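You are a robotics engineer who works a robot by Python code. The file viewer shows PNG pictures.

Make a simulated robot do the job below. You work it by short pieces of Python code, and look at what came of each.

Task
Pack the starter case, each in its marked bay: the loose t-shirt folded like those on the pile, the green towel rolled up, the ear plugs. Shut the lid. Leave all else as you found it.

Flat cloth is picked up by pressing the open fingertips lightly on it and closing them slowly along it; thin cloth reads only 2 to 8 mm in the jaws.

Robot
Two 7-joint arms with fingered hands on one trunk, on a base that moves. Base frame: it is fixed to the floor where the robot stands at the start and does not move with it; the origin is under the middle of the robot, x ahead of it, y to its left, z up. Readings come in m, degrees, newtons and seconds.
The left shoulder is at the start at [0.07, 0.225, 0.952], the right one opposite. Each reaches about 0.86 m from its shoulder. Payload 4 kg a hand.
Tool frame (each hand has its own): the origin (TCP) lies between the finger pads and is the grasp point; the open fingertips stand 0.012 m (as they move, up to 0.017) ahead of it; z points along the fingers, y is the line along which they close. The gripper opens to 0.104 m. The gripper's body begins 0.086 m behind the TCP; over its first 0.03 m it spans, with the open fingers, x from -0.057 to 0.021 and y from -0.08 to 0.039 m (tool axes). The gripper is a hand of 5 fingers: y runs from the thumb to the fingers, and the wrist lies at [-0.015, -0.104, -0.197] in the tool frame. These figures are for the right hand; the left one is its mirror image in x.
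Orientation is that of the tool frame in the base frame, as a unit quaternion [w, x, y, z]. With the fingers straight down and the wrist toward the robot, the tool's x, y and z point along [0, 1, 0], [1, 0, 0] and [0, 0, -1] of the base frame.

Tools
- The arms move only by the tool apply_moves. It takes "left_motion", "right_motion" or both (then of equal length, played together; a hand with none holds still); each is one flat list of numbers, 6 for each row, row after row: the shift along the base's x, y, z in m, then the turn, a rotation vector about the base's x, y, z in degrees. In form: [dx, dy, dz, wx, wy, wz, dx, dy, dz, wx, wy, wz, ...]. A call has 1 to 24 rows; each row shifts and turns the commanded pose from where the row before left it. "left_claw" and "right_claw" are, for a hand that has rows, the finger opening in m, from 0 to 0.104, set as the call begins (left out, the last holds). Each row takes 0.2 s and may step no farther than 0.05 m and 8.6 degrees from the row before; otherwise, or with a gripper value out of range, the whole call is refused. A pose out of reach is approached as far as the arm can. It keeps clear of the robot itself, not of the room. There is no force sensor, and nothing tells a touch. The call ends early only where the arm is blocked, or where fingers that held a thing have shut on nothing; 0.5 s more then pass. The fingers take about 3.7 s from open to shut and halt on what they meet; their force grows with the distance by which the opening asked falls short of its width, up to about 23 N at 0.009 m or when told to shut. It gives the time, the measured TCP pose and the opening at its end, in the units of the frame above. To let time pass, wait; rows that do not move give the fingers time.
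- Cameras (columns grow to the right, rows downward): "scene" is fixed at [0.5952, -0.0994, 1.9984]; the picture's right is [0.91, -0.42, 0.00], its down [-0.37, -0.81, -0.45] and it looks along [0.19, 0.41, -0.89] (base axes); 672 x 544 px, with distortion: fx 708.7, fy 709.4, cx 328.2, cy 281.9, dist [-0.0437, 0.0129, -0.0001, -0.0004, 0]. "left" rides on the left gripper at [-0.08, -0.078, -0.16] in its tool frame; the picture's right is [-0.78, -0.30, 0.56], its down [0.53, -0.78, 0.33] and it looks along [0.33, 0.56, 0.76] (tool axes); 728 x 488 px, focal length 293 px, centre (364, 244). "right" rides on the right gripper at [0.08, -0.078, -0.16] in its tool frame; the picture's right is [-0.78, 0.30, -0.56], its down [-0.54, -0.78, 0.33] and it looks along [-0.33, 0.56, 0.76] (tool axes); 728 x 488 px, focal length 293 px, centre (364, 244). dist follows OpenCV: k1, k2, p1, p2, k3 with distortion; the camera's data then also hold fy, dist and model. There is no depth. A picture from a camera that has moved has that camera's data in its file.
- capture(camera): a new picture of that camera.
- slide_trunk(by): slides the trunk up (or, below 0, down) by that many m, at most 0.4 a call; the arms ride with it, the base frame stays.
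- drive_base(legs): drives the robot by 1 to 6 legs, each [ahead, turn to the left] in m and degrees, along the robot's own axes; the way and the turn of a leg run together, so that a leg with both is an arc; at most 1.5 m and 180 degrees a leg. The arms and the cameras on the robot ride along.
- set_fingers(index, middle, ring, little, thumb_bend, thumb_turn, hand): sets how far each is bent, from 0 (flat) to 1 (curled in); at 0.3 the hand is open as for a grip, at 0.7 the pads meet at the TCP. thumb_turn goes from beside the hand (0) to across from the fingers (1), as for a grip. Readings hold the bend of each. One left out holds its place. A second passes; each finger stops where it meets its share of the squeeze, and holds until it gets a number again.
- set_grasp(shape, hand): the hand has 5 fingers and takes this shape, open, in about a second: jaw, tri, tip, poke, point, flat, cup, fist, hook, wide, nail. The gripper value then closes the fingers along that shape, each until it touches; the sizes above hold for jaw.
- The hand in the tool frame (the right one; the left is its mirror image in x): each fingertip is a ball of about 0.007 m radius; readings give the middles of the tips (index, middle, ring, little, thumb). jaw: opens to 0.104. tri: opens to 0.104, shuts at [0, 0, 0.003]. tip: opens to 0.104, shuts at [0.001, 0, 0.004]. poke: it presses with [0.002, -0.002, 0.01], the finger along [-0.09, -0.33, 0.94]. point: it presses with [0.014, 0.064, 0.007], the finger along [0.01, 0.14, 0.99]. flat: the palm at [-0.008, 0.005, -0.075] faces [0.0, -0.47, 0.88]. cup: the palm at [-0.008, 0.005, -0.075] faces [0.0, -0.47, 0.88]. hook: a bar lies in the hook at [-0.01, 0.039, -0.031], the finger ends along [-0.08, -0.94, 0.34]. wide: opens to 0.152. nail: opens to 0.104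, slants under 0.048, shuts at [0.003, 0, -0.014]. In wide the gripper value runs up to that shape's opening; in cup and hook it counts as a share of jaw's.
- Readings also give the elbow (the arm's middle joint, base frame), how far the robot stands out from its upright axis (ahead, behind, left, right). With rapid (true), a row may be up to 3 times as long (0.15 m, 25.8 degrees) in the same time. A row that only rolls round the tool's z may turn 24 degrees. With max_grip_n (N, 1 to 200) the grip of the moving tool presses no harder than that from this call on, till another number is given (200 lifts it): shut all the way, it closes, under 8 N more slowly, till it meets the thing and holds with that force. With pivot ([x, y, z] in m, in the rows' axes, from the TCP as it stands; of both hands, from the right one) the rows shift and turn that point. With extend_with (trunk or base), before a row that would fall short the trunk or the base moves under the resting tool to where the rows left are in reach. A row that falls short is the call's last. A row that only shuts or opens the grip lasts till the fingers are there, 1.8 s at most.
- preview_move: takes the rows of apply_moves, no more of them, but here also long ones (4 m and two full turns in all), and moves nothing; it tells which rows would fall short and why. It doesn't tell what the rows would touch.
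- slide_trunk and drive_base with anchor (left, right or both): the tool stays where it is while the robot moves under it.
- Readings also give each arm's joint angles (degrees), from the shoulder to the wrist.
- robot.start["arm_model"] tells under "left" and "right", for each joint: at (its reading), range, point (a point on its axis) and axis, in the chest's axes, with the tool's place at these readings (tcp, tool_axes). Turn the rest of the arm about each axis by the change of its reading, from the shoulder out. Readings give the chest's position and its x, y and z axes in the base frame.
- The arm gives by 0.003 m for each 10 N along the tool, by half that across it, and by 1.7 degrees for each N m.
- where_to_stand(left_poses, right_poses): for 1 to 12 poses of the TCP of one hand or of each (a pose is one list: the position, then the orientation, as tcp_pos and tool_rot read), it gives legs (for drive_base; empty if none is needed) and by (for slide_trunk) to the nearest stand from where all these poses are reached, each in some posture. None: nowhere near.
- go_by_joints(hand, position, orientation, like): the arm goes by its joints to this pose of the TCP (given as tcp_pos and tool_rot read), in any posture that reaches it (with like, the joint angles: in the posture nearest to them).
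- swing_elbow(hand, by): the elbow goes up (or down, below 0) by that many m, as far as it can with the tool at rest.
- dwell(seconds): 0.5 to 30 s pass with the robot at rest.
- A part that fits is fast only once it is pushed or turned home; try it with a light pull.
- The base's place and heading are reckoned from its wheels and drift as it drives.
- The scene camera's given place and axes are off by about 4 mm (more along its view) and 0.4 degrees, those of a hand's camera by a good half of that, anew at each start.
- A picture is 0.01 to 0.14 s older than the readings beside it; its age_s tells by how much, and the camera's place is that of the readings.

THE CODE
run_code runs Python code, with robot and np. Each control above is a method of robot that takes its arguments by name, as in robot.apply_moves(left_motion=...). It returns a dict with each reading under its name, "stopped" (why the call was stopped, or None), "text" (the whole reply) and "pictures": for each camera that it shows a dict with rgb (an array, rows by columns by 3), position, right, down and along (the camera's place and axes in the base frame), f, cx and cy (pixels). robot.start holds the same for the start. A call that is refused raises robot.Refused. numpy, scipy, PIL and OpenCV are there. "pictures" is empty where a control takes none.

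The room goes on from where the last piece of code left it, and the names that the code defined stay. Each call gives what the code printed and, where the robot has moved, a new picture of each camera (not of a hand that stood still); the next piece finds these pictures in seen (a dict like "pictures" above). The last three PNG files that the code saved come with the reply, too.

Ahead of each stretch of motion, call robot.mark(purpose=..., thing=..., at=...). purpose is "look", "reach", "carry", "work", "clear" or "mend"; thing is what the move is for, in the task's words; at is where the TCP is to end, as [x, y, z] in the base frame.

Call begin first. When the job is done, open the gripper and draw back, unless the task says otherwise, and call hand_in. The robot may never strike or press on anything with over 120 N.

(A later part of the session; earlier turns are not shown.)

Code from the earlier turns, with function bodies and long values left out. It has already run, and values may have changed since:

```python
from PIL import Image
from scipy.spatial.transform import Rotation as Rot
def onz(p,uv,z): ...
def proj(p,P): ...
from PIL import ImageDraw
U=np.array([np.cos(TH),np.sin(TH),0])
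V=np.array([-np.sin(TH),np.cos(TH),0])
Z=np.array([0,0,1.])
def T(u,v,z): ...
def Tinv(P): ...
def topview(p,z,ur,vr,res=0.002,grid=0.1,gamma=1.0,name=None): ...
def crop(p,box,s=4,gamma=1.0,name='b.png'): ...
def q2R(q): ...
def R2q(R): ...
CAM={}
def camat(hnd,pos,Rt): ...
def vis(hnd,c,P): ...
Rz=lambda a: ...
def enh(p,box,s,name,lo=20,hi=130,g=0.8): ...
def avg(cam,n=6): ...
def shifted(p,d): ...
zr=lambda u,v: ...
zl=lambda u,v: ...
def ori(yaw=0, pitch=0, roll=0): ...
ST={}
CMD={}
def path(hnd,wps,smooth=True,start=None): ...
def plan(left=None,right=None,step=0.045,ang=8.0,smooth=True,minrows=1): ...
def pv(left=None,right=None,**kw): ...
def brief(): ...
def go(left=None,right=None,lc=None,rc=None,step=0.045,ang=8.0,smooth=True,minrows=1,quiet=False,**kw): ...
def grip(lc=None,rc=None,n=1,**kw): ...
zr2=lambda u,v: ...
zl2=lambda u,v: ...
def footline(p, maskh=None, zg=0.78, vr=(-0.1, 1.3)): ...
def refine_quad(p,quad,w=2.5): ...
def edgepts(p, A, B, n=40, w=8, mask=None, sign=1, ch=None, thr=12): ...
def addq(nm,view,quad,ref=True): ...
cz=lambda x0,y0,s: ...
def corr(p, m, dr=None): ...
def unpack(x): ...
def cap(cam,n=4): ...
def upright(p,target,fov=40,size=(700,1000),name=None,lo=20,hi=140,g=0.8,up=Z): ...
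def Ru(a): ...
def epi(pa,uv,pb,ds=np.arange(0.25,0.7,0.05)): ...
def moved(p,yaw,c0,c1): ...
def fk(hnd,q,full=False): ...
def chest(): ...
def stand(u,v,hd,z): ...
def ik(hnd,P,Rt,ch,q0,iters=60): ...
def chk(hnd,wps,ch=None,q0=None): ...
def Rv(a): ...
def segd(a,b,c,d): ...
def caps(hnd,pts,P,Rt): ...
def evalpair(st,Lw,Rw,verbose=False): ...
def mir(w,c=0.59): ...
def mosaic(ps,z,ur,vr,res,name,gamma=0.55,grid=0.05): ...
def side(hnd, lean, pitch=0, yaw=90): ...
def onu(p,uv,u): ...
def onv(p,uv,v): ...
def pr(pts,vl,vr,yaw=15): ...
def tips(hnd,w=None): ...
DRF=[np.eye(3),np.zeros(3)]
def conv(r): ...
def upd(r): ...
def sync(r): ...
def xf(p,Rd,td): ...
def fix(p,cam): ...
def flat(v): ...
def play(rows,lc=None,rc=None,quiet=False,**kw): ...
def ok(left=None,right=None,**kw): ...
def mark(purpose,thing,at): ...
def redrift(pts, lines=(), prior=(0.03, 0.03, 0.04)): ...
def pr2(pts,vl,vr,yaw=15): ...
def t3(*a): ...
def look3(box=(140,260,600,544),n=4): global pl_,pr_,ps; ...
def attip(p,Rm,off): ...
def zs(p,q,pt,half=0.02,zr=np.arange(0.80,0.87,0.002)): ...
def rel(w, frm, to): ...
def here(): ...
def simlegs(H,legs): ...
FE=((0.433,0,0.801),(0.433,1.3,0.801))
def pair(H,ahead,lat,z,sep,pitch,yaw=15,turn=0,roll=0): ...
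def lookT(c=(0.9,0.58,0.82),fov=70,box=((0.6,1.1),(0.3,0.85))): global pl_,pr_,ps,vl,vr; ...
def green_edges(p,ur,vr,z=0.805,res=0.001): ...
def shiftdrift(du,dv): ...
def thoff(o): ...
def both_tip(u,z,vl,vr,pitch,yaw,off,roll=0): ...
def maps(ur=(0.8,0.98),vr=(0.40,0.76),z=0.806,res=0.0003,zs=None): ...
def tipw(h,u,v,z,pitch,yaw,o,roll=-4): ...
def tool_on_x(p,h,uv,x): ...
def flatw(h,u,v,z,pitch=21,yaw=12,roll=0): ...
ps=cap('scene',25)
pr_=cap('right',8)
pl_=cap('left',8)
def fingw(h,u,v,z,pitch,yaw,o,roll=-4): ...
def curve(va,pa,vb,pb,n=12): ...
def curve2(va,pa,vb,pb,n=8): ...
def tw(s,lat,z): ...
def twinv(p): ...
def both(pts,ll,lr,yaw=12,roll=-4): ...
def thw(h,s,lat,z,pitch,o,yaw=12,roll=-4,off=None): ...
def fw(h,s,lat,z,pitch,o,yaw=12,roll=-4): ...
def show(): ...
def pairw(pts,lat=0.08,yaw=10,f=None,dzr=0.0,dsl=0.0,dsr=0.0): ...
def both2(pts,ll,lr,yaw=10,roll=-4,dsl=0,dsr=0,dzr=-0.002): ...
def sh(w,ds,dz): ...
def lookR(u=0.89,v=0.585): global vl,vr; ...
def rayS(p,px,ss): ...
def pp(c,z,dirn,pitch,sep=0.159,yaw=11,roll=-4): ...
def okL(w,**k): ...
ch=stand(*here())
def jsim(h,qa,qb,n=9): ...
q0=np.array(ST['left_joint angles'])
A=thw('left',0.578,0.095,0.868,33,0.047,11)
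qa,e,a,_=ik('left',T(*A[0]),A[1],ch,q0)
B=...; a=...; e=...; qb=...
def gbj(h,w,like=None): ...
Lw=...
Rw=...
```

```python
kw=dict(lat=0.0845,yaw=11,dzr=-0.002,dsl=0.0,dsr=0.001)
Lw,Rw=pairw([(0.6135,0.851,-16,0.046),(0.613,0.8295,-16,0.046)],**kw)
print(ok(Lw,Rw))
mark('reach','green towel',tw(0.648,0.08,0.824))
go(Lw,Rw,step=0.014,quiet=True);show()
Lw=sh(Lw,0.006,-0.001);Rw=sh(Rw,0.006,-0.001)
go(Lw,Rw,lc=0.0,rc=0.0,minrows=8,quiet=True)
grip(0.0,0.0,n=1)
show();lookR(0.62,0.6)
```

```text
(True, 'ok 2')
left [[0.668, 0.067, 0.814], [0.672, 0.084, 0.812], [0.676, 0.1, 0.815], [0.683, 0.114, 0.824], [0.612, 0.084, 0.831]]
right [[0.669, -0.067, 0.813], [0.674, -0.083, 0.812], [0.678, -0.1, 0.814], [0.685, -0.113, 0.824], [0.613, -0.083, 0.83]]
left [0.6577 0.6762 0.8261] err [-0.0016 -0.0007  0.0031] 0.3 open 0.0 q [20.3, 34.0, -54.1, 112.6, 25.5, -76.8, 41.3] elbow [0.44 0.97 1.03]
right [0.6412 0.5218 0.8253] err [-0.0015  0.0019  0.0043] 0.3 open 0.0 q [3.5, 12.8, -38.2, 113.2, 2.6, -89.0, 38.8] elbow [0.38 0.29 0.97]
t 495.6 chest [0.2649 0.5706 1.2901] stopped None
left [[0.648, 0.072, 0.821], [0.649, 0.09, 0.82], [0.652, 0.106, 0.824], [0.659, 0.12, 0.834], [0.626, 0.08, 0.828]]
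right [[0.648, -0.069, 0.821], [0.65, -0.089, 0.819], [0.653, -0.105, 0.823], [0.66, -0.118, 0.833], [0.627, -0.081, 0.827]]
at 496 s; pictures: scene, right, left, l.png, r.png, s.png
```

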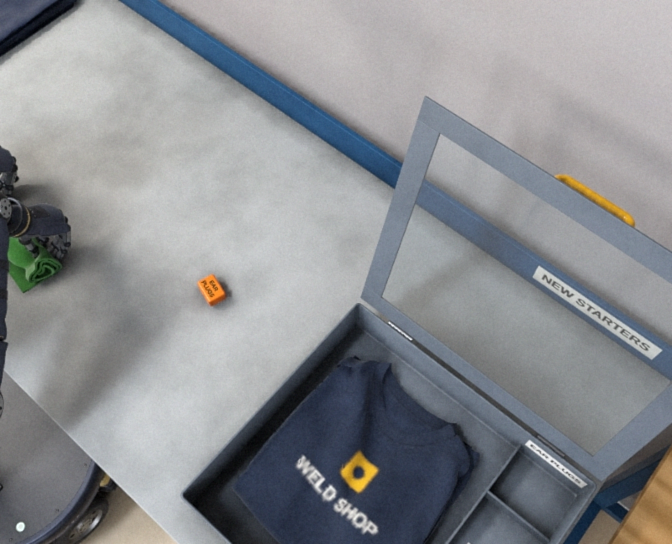

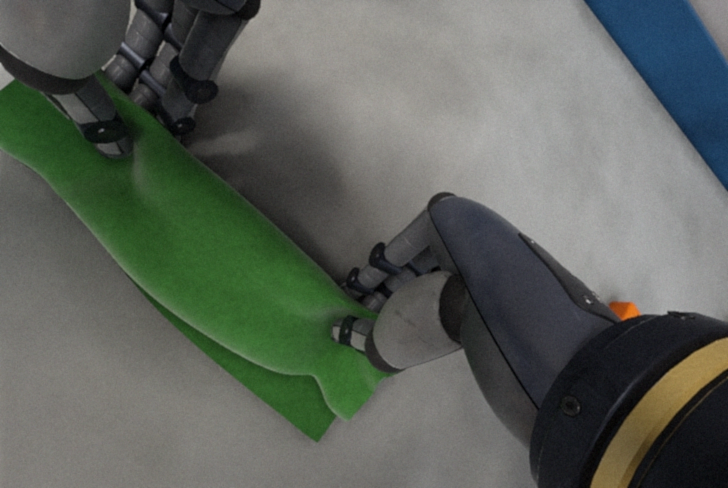

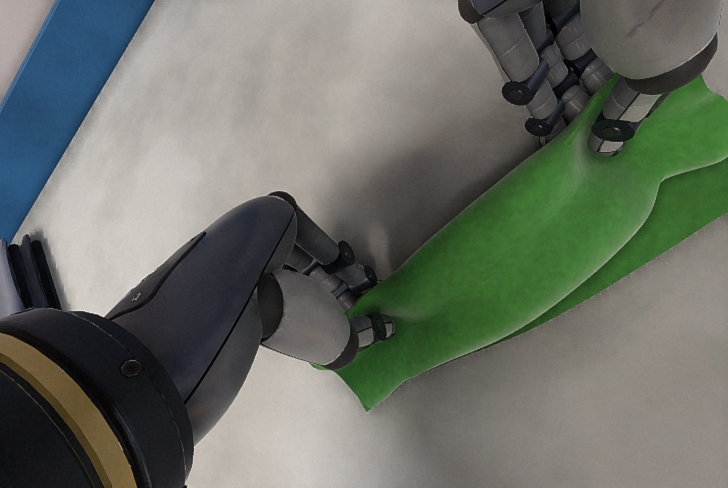

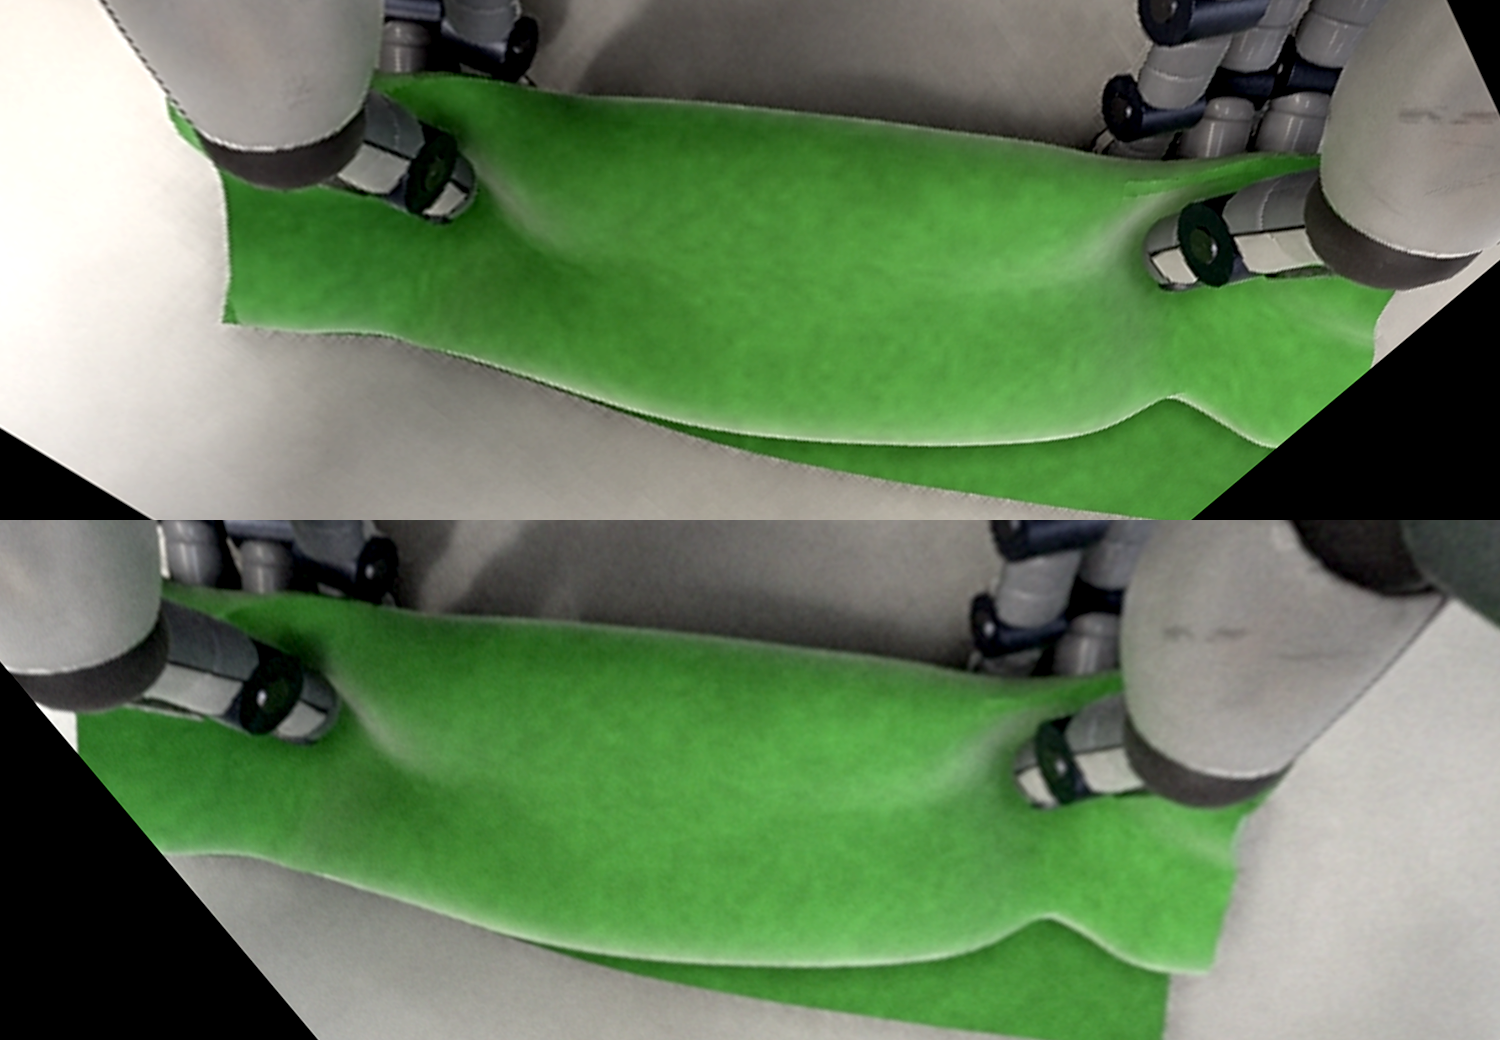

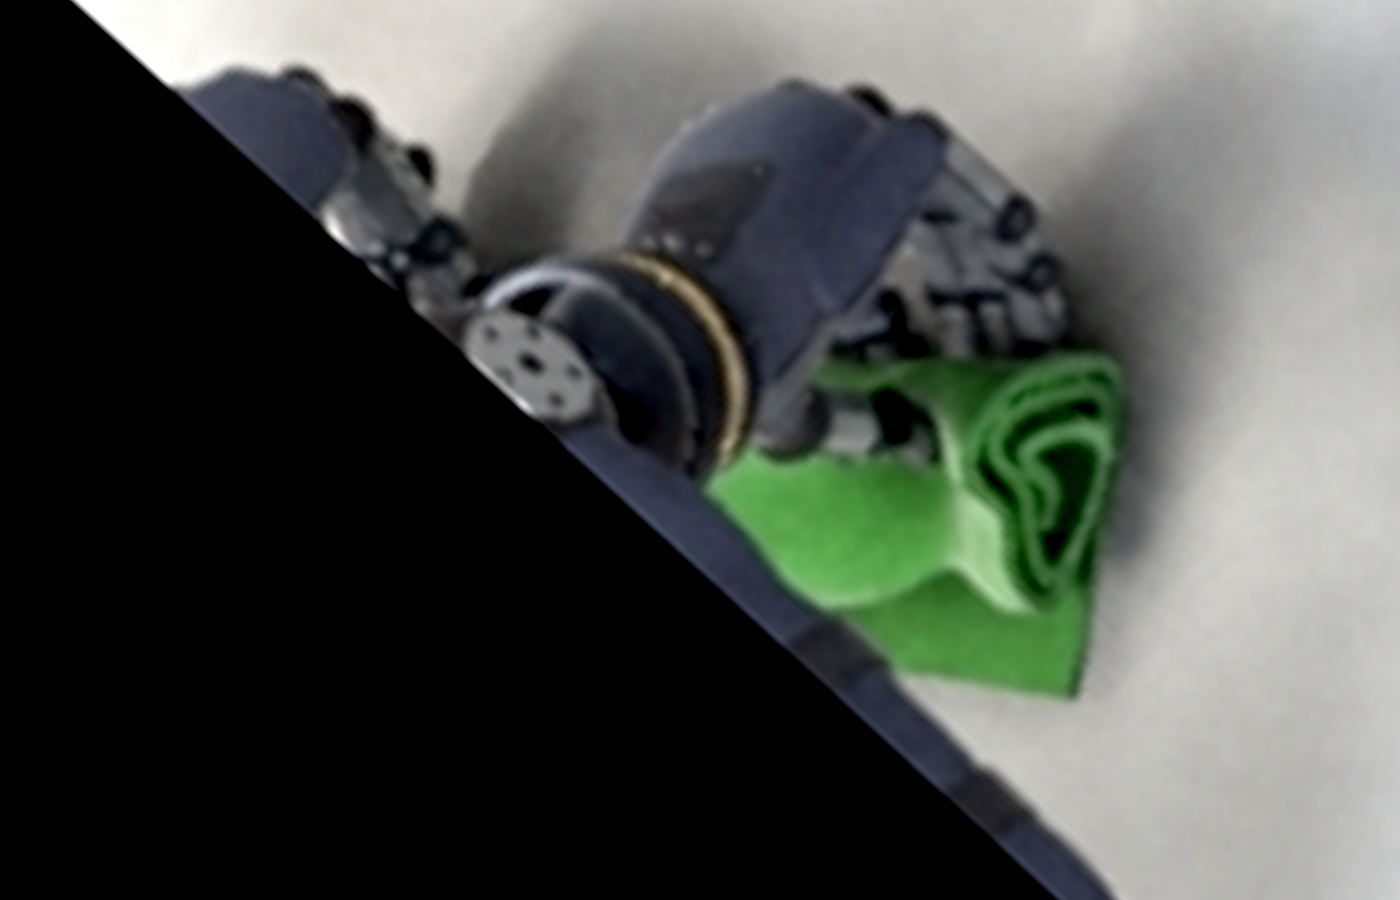

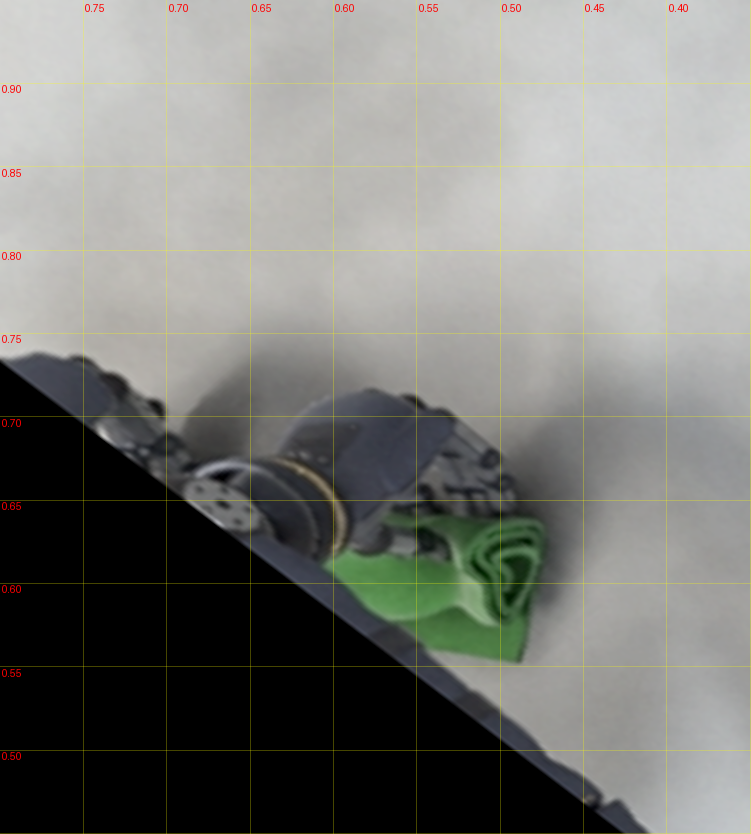

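```python
def PP(lst,**k):
    a=[pp(*x,**k) for x in lst];return [x[0] for x in a],[(tuple(np.array(x[1][0])-[0,0,0.002]),x[1][1]) for x in a]
print(Tinv(CMD['left'][0]),Tinv(CMD['right'][0]))
Lw,Rw=PP([((0.645,0.599),0.845,-6.4,-5),((0.652,0.597),0.885,-6.4,10),((0.70,0.585),0.925,-8,18)],sep=0.157)
print(ok(Lw,Rw))
mark('carry','green towel',(0.7365,-0.46,0.85))
go(Lw,Rw,step=0.02)
lookT();upright(ps,T(0.70,0.52,0.89),6,(1200,1000),'s.png',20,190,up=U);
```

```text
[0.6592 0.6769 0.823 ] [0.6426 0.5199 0.821 ]
(True, 'ok 5')
left [0.711  0.6627 0.926 ] err [ 0.0001 -0.0001  0.001 ] 0.2 open 0.0 q [13.7, 40.9, -49.9, 127.4, 1.1, -57.1, 49.3] elbow [0.4  1.   1.04]
right [0.6898 0.5081 0.9254] err [0.0007 0.0008 0.0024] 0.2 open 0.0 q [-2.5, 19.5, -41.8, 129.4, -22.5, -71.6, 46.2] elbow [0.34 0.25 0.97]
t 497.6 chest [0.2668 0.5705 1.2893] stopped None
at 499 s; pictures: scene, right, left, l.png, r.png, s.png
```

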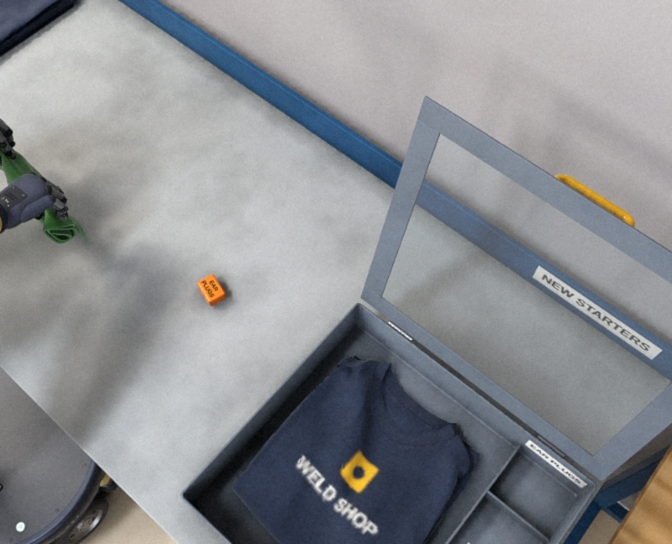

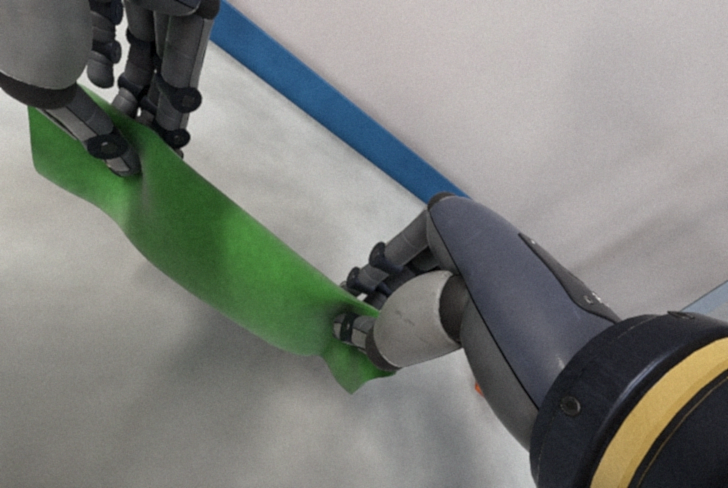

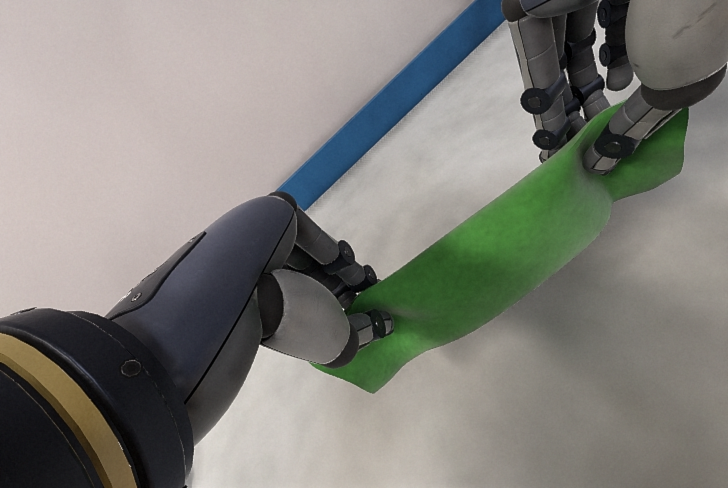

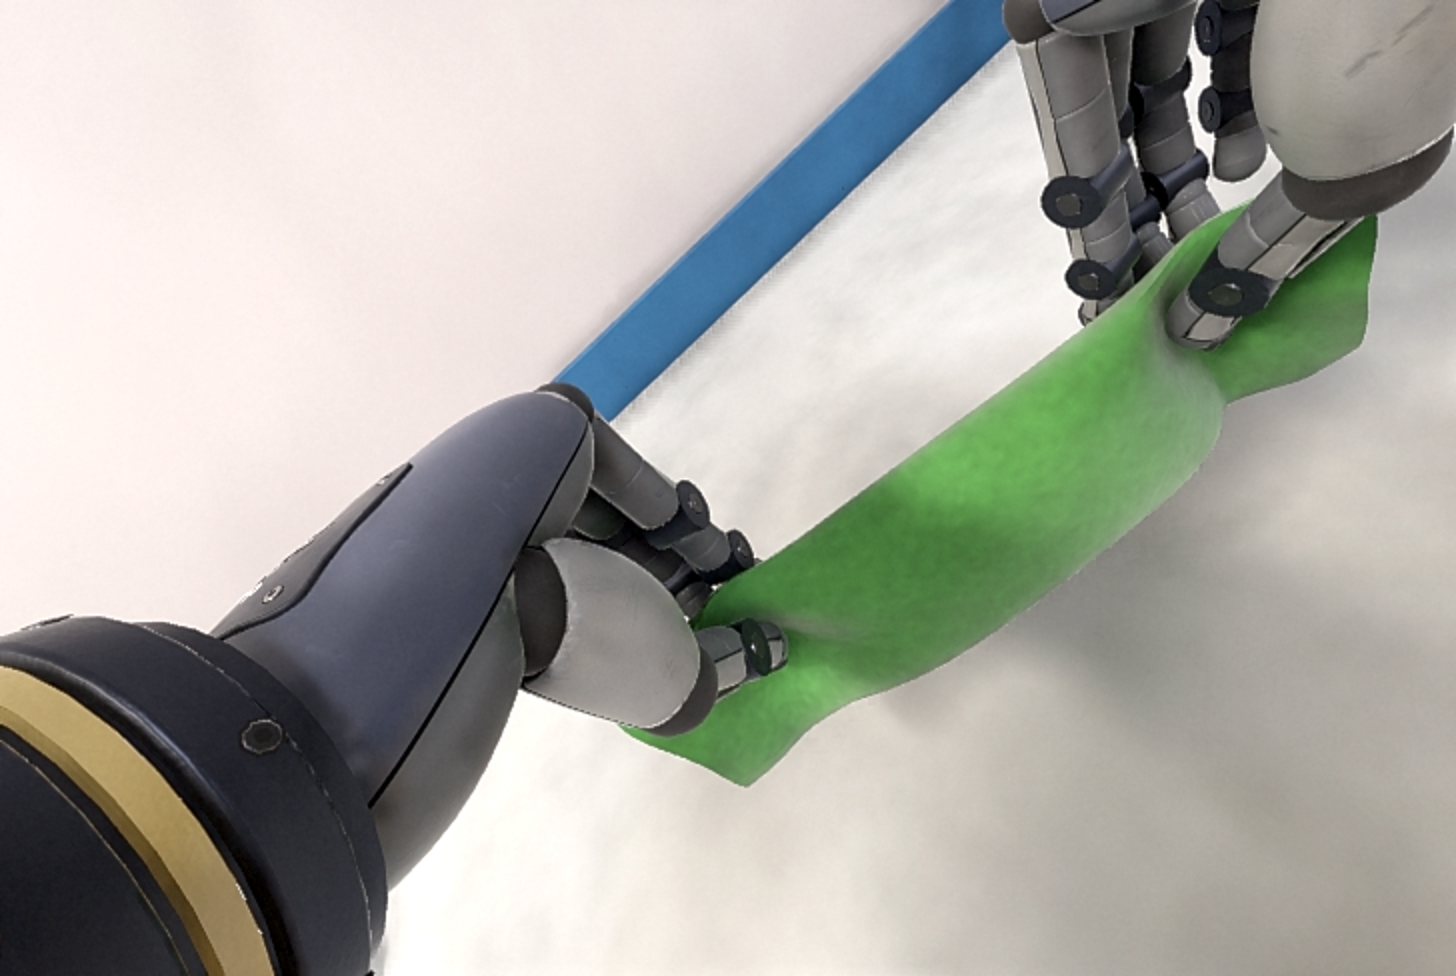

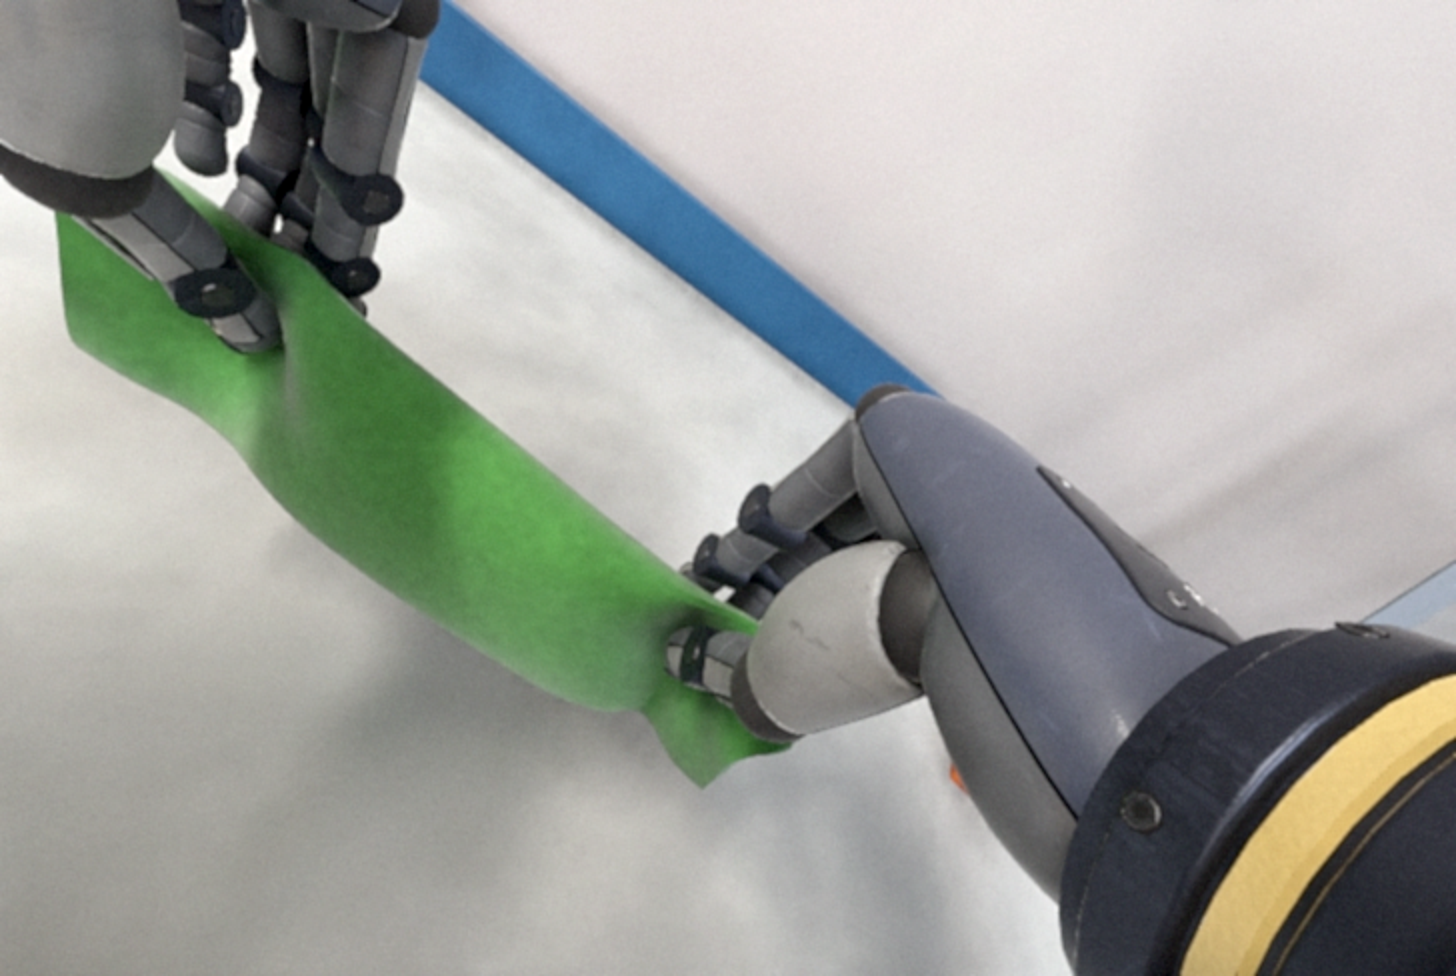

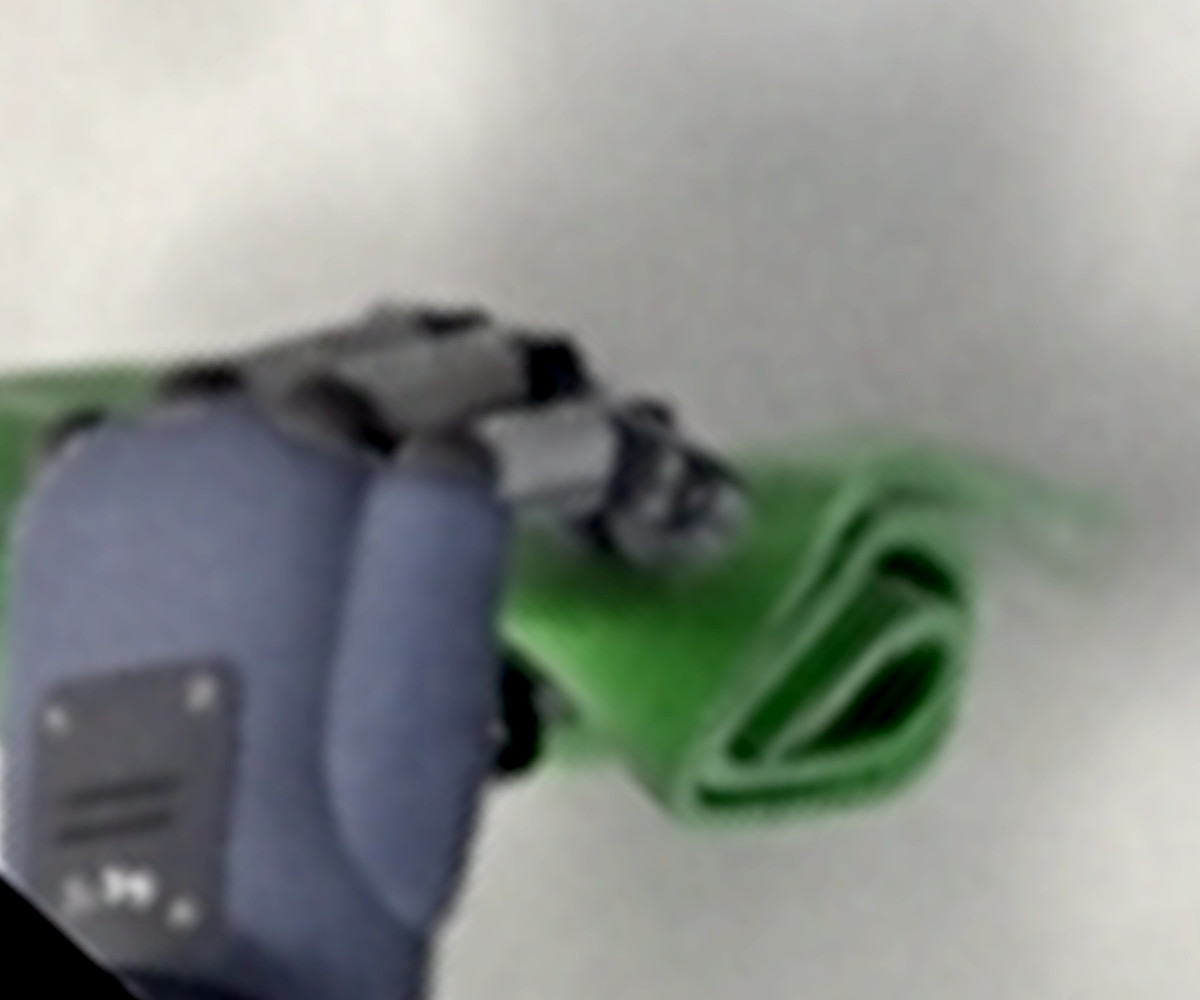

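```python
from scipy.optimize import fsolve
H=here();tgt=np.array([0.235,-0.05,-58])
def mk(x): return [[-0.08,x[0]],[x[1],0],[0.24,tgt[2]-H[2]-x[0]]]
x=fsolve(lambda x:(simlegs(H,mk(x))-tgt)[:2],[-95,0.45]);legs=[[round(float(a),3),round(float(b),1)] for a,b in mk(x)]
print(legs,[simlegs(H,legs[:i]).round(3) for i in(1,2,3)])
Lw,Rw=PP([((0.765,0.56),1.0,-10,20)],sep=0.157)
print(ok(Lw,Rw))
go(Lw,Rw,step=0.03)
r=robot.drive_base(legs=legs);sync(r);brief();print(here(),r['stopped'],r['stands out'])
look3((0,200,672,544))
```

```text
[[-0.08, -95.8], [0.445, 0.0], [0.24, 37.0]] [array([  0.219,   0.622, -95.006]), array([  0.18 ,   0.179, -95.006]), array([  0.235,  -0.05 , -58.006])]
(True, 'ok 3')
left [0.7796 0.6374 1.0002] err [0.001  0.     0.0002] 0.3 open 0.0 q [29.6, 34.7, -48.5, 122.8, 14.9, -63.8, 42.5] elbow [0.48 0.97 1.05]
right [0.7519 0.4837 0.9999] err [0.0006 0.001  0.0019] 0.4 open 0.0 q [10.5, 18.0, -35.2, 130.7, -11.7, -81.6, 40.4] elbow [0.41 0.26 0.98]
t 500.1 chest [0.2672 0.5705 1.2898] stopped None
left [ 0.531  -0.4797  1.0004] err [0. 0. 0.] 0.0 open 0.0 q [29.4, 34.7, -48.5, 123.1, 14.4, -63.7, 42.6] elbow [ 0.67 -0.05  1.05]
right [ 0.3849 -0.5329  0.9996] err [0. 0. 0.] 0.0 open 0.0 q [10.3, 18.0, -35.0, 130.7, -11.6, -81.2, 40.5] elbow [ 0.02 -0.35  0.98]
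t 509.2 chest [ 0.2177 -0.0698  1.2898] stopped None
(np.float64(0.21772713673689634), np.float64(-0.06978414220086444), np.float64(-58.805546587037284), np.float64(1.2897999999999998)) None [0.55, 0.27, 0.48, 0.39]
at 510 s; pictures: scene, right, left, l.png, r.png
```

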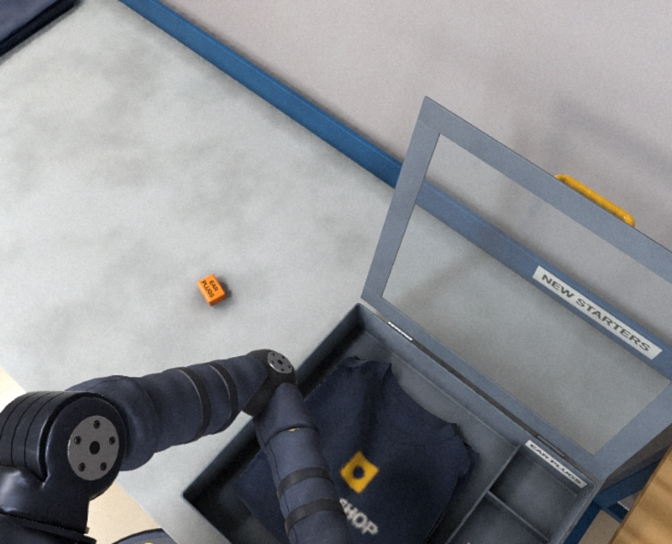

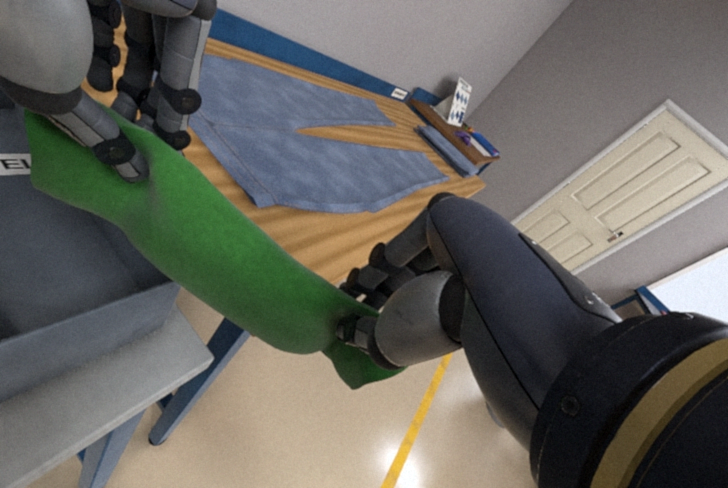

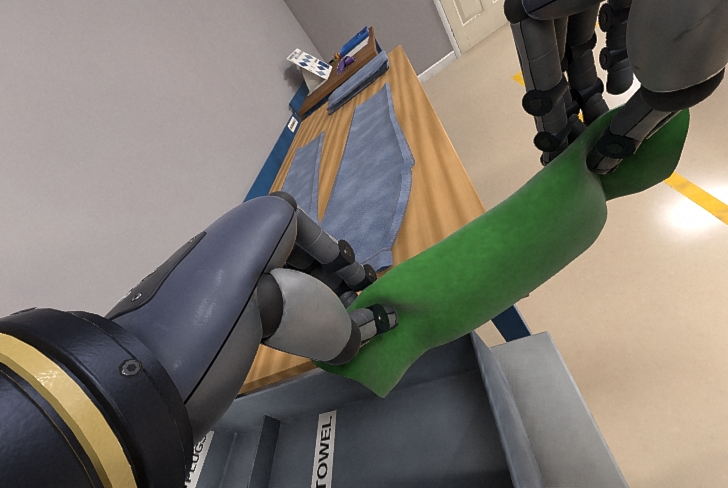

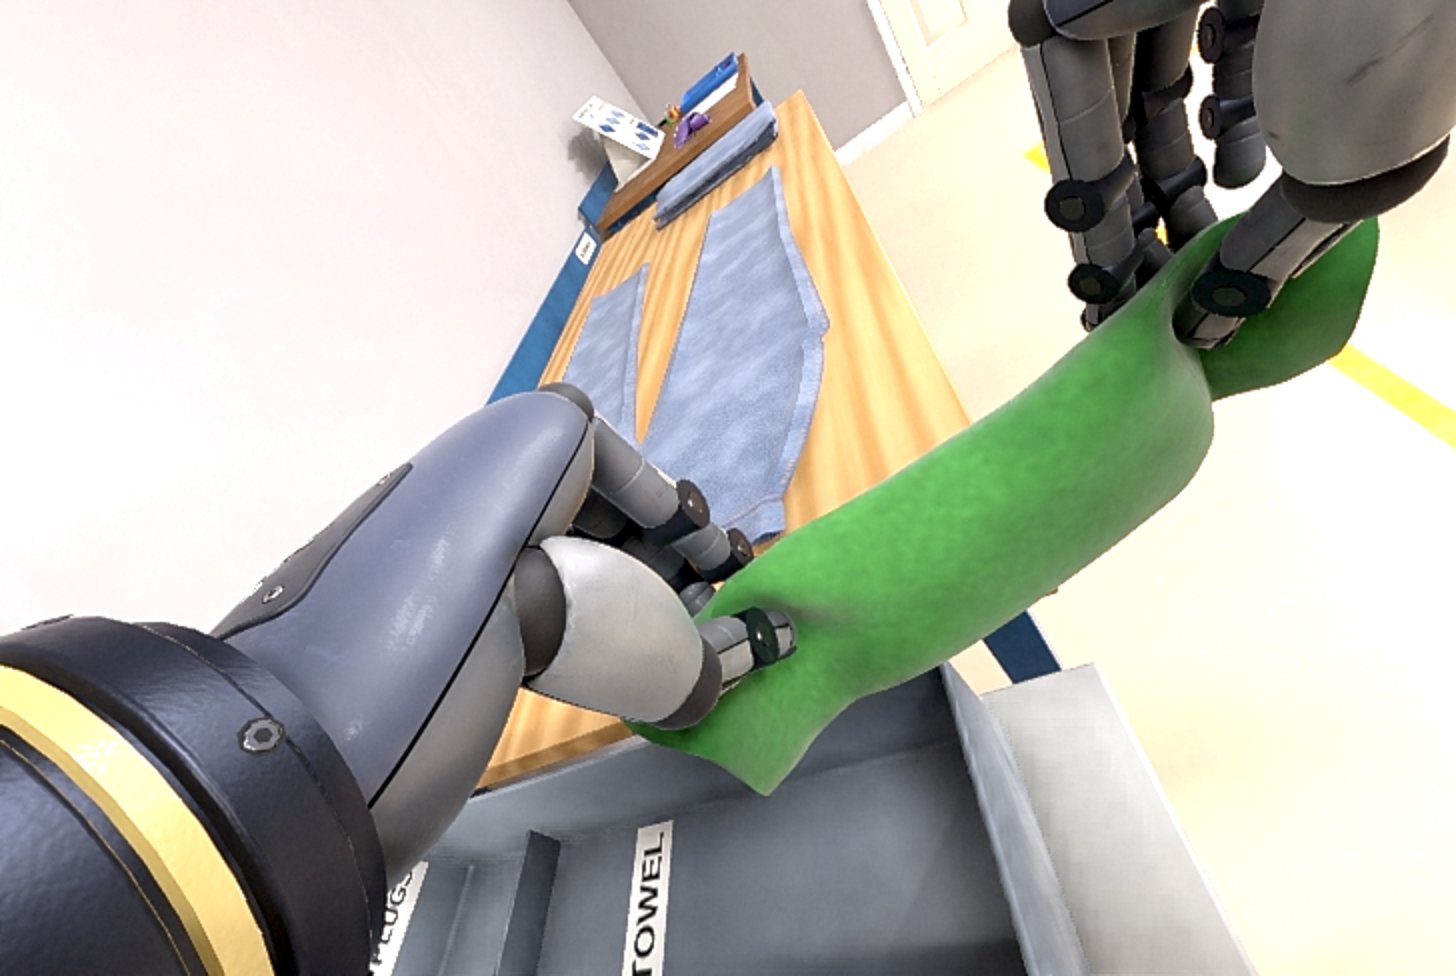

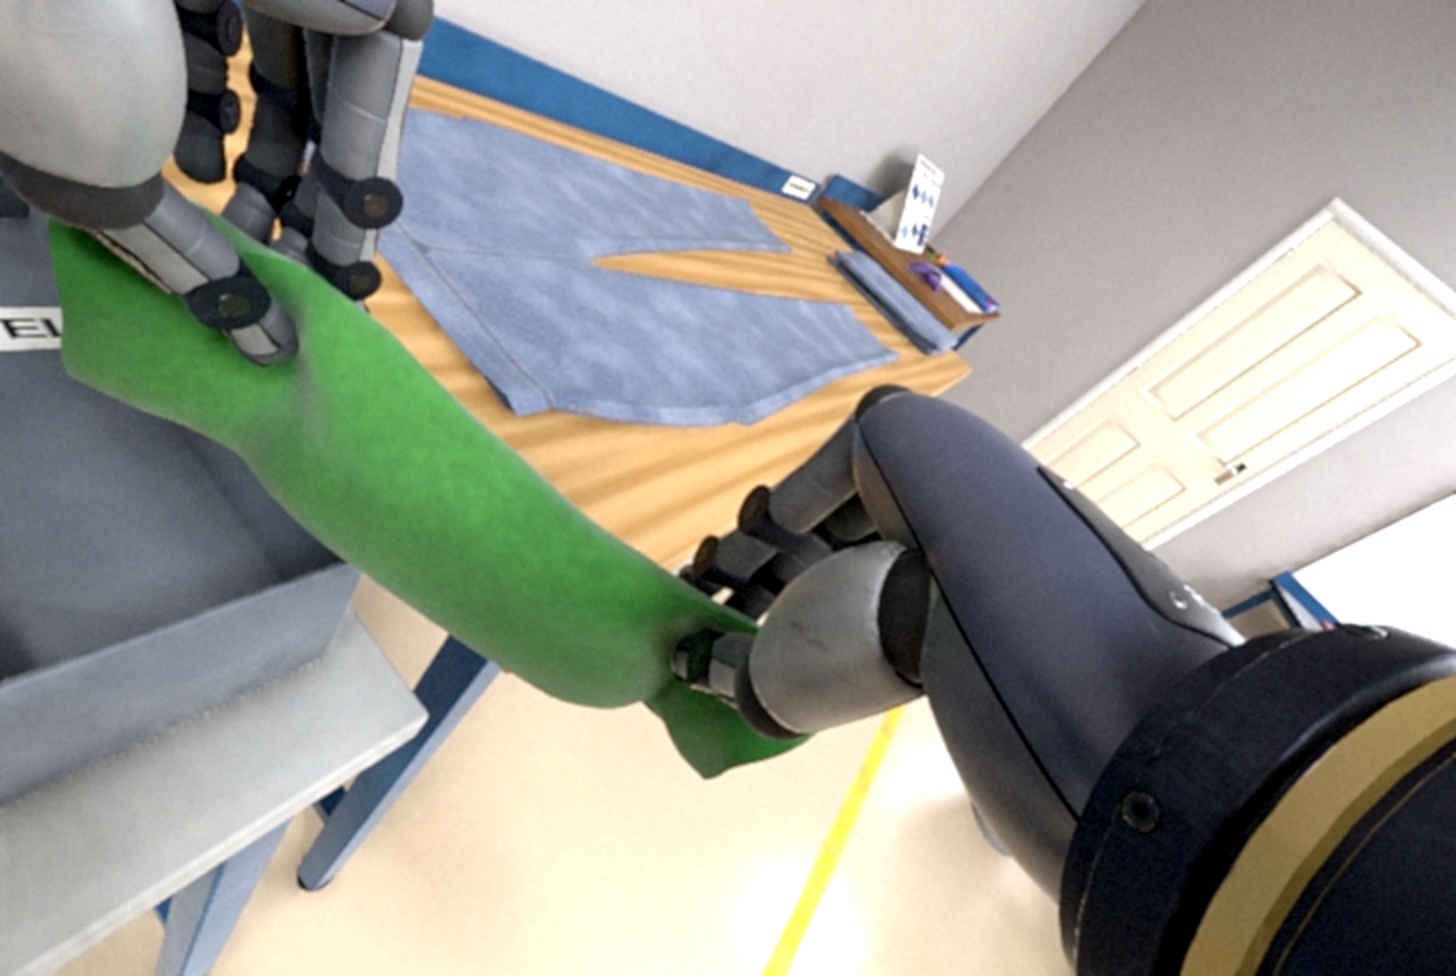

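```python
pts=[(pl_,np.array([638,828])/2-.25,(0.741,-0.491,0.803)),(pl_,np.array([672.5,821])/2-.25,(0.711,-0.491,0.803))]
lines=[(pl_,np.array(x)/2-.25,*FE) for x in[(1096,666),(1170,815),(1248,972)]]+[(pr_,np.array(x)/2-.25,*FE) for x in[(425,714),(200,822),(5,915)]]
for p,uv,X in pts: print(Tinv(onz(p,uv,0.803)).round(4),X)
for p,uv,A,B in lines: print(Tinv(onz(p,uv,0.801)).round(4))
Rr,t=redrift(pts,lines)
pl_=xf(pl_,Rr,t);pr_=xf(pr_,Rr,t)
def draw(p,name,sc=2):
    im=Image.fromarray((255*np.clip((p['rgb'].astype(float)-10)/170,0,1)**0.8).astype(np.uint8)).resize((p['rgb'].shape[1]*sc,p['rgb'].shape[0]*sc),Image.BICUBIC);d=ImageDraw.Draw(im)
    segs=[((0.492,-0.023,0.882),(0.492,-0.501,0.882)),((0.492,-0.501,0.882),(0.92,-0.501,0.882)),((0.92,-0.501,0.882),(0.92,-0.023,0.882)),((0.92,-0.023,0.882),(0.492,-0.023,0.882)),((0.498,-0.495,0.803),(0.913,-0.495,0.803)),((0.498,-0.38,0.83),(0.913,-0.38,0.83)),((0.817,-0.38,0.83),(0.817,-0.495,0.83)),((0.433,-0.5,0.801),(0.433,0,0.801))]
    for a,b in segs:
        P=np.array([T(*(np.array(a)+(np.array(b)-a)*t)) for t in np.linspace(0,1,40)]);q=(proj(p,P)+.5)*sc
        for x,y in q:
            if np.isfinite(x) and abs(x)<5000 and abs(y)<5000: d.ellipse([x-1.5,y-1.5,x+1.5,y+1.5],fill=(255,0,0))
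    im.save(name)
draw(pl_,'l.png');draw(pr_,'r.png');print(here());brief()
```

```text
[ 0.7465 -0.4965  0.803 ] (0.741, -0.491, 0.803)
[ 0.7162 -0.4958  0.803 ] (0.711, -0.491, 0.803)
[ 0.4428 -0.5231  0.801 ]
[ 0.4426 -0.4527  0.801 ]
[ 0.4424 -0.4008  0.801 ]
[ 0.4417 -0.525   0.801 ]
[ 0.452  -0.4357  0.801 ]
[ 0.4578 -0.3866  0.801 ]
drift [-0.0201 -0.0085] 1.5750010541327892 res [-1.6 -0.2 -1.9 -0. ] 1.9035197443390424
(np.float64(0.1976589143024923), np.float64(-0.07832364660419733), np.float64(-57.230545532904486), np.float64(1.2897999999999998))
left [ 0.5221 -0.4794  1.0004] err [-0. -0.  0.] 0.0 open 0.0 q [29.4, 34.7, -48.5, 123.1, 14.4, -63.7, 42.6] elbow [ 0.65 -0.05  1.05]
right [ 0.3775 -0.5367  0.9996] err [-0. -0.  0.] 0.0 open 0.0 q [10.3, 18.0, -35.0, 130.7, -11.6, -81.2, 40.5] elbow [ 0.01 -0.37  0.98]
t 509.2 chest [ 0.1977 -0.0783  1.2898] stopped None
at 510 s; pictures: l.png, r.png
```

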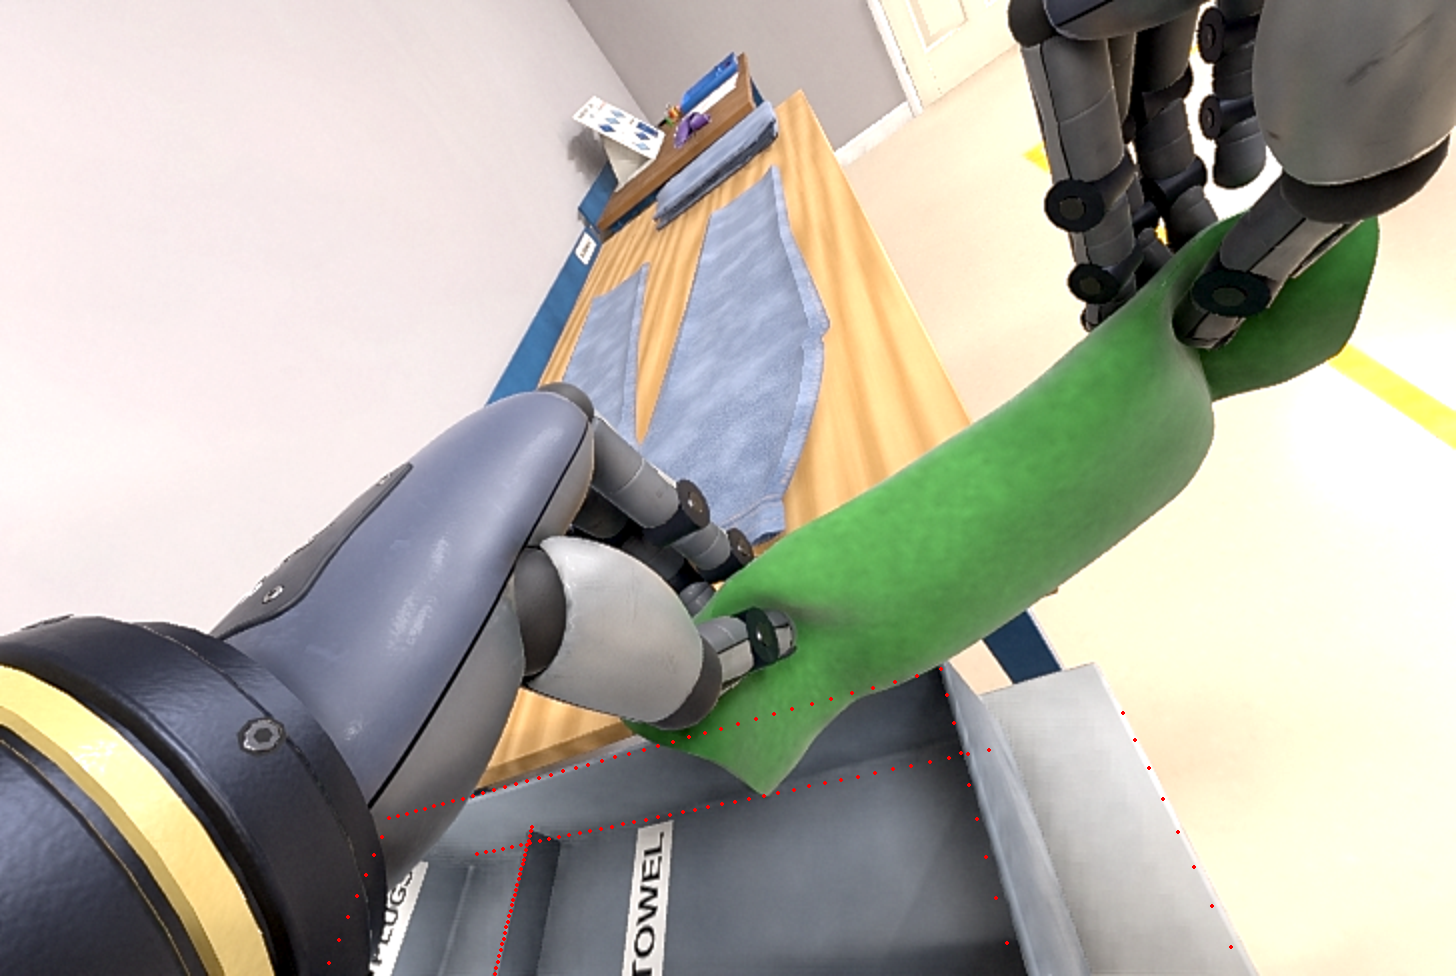

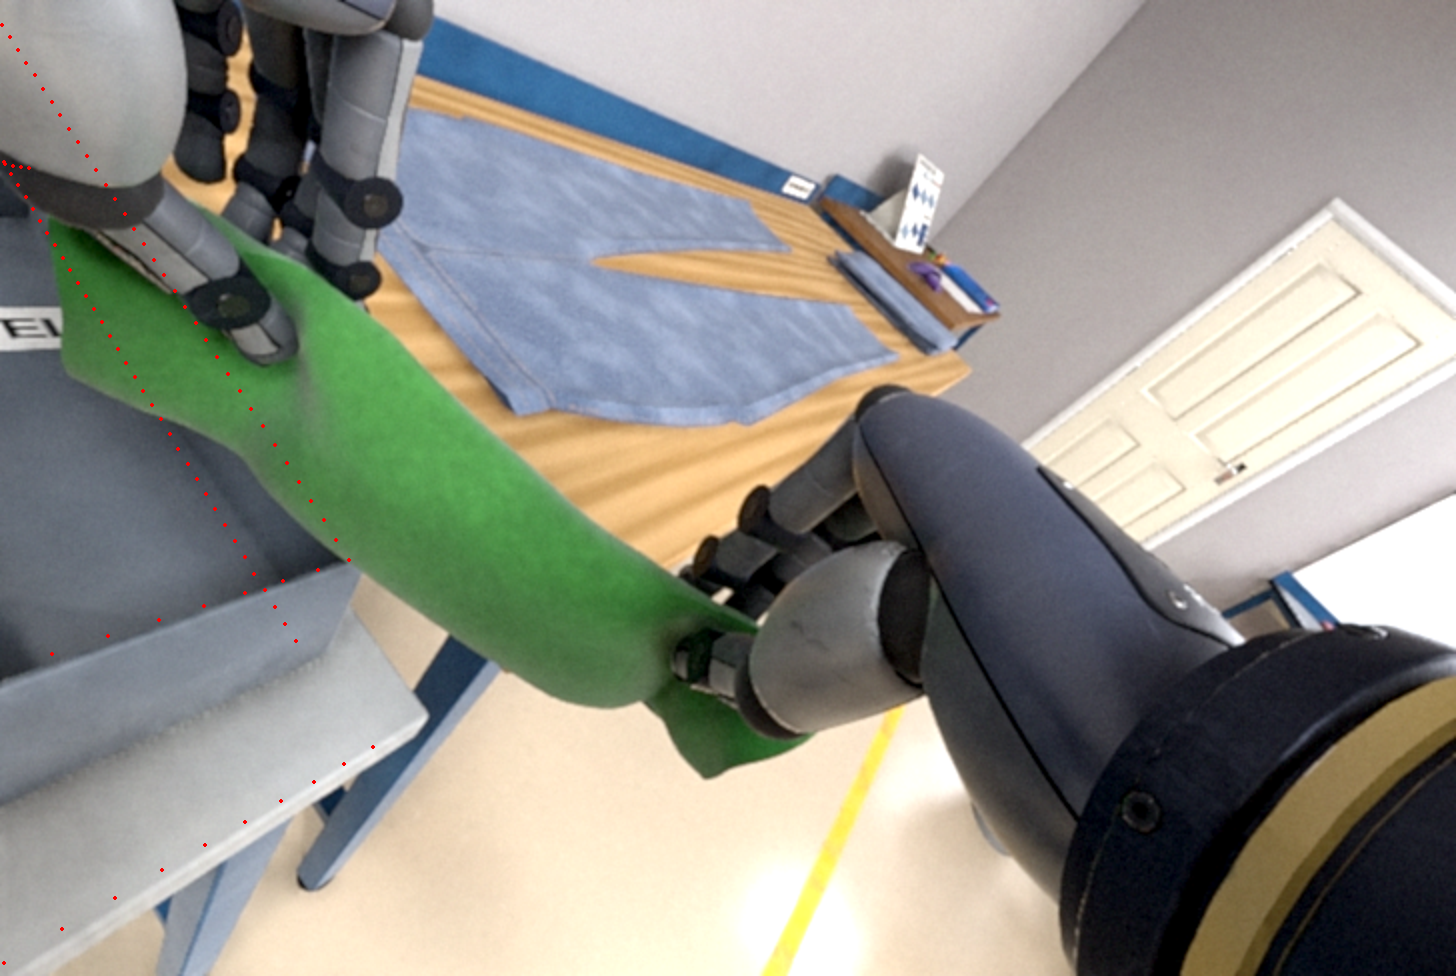

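```python
import inspect
brief()
look3()
```

```text
left [ 0.5221 -0.4794  1.0004] err [-0. -0.  0.] 0.0 open 0.0 q [29.4, 34.7, -48.5, 123.1, 14.4, -63.7, 42.6] elbow [ 0.65 -0.05  1.05]
right [ 0.3775 -0.5367  0.9996] err [-0. -0.  0.] 0.0 open 0.0 q [10.3, 18.0, -35.0, 130.7, -11.6, -81.2, 40.5] elbow [ 0.01 -0.37  0.98]
t 509.2 chest [ 0.1977 -0.0783  1.2898] stopped None
at 510 s; pictures: s.png, l.png, r.png
```

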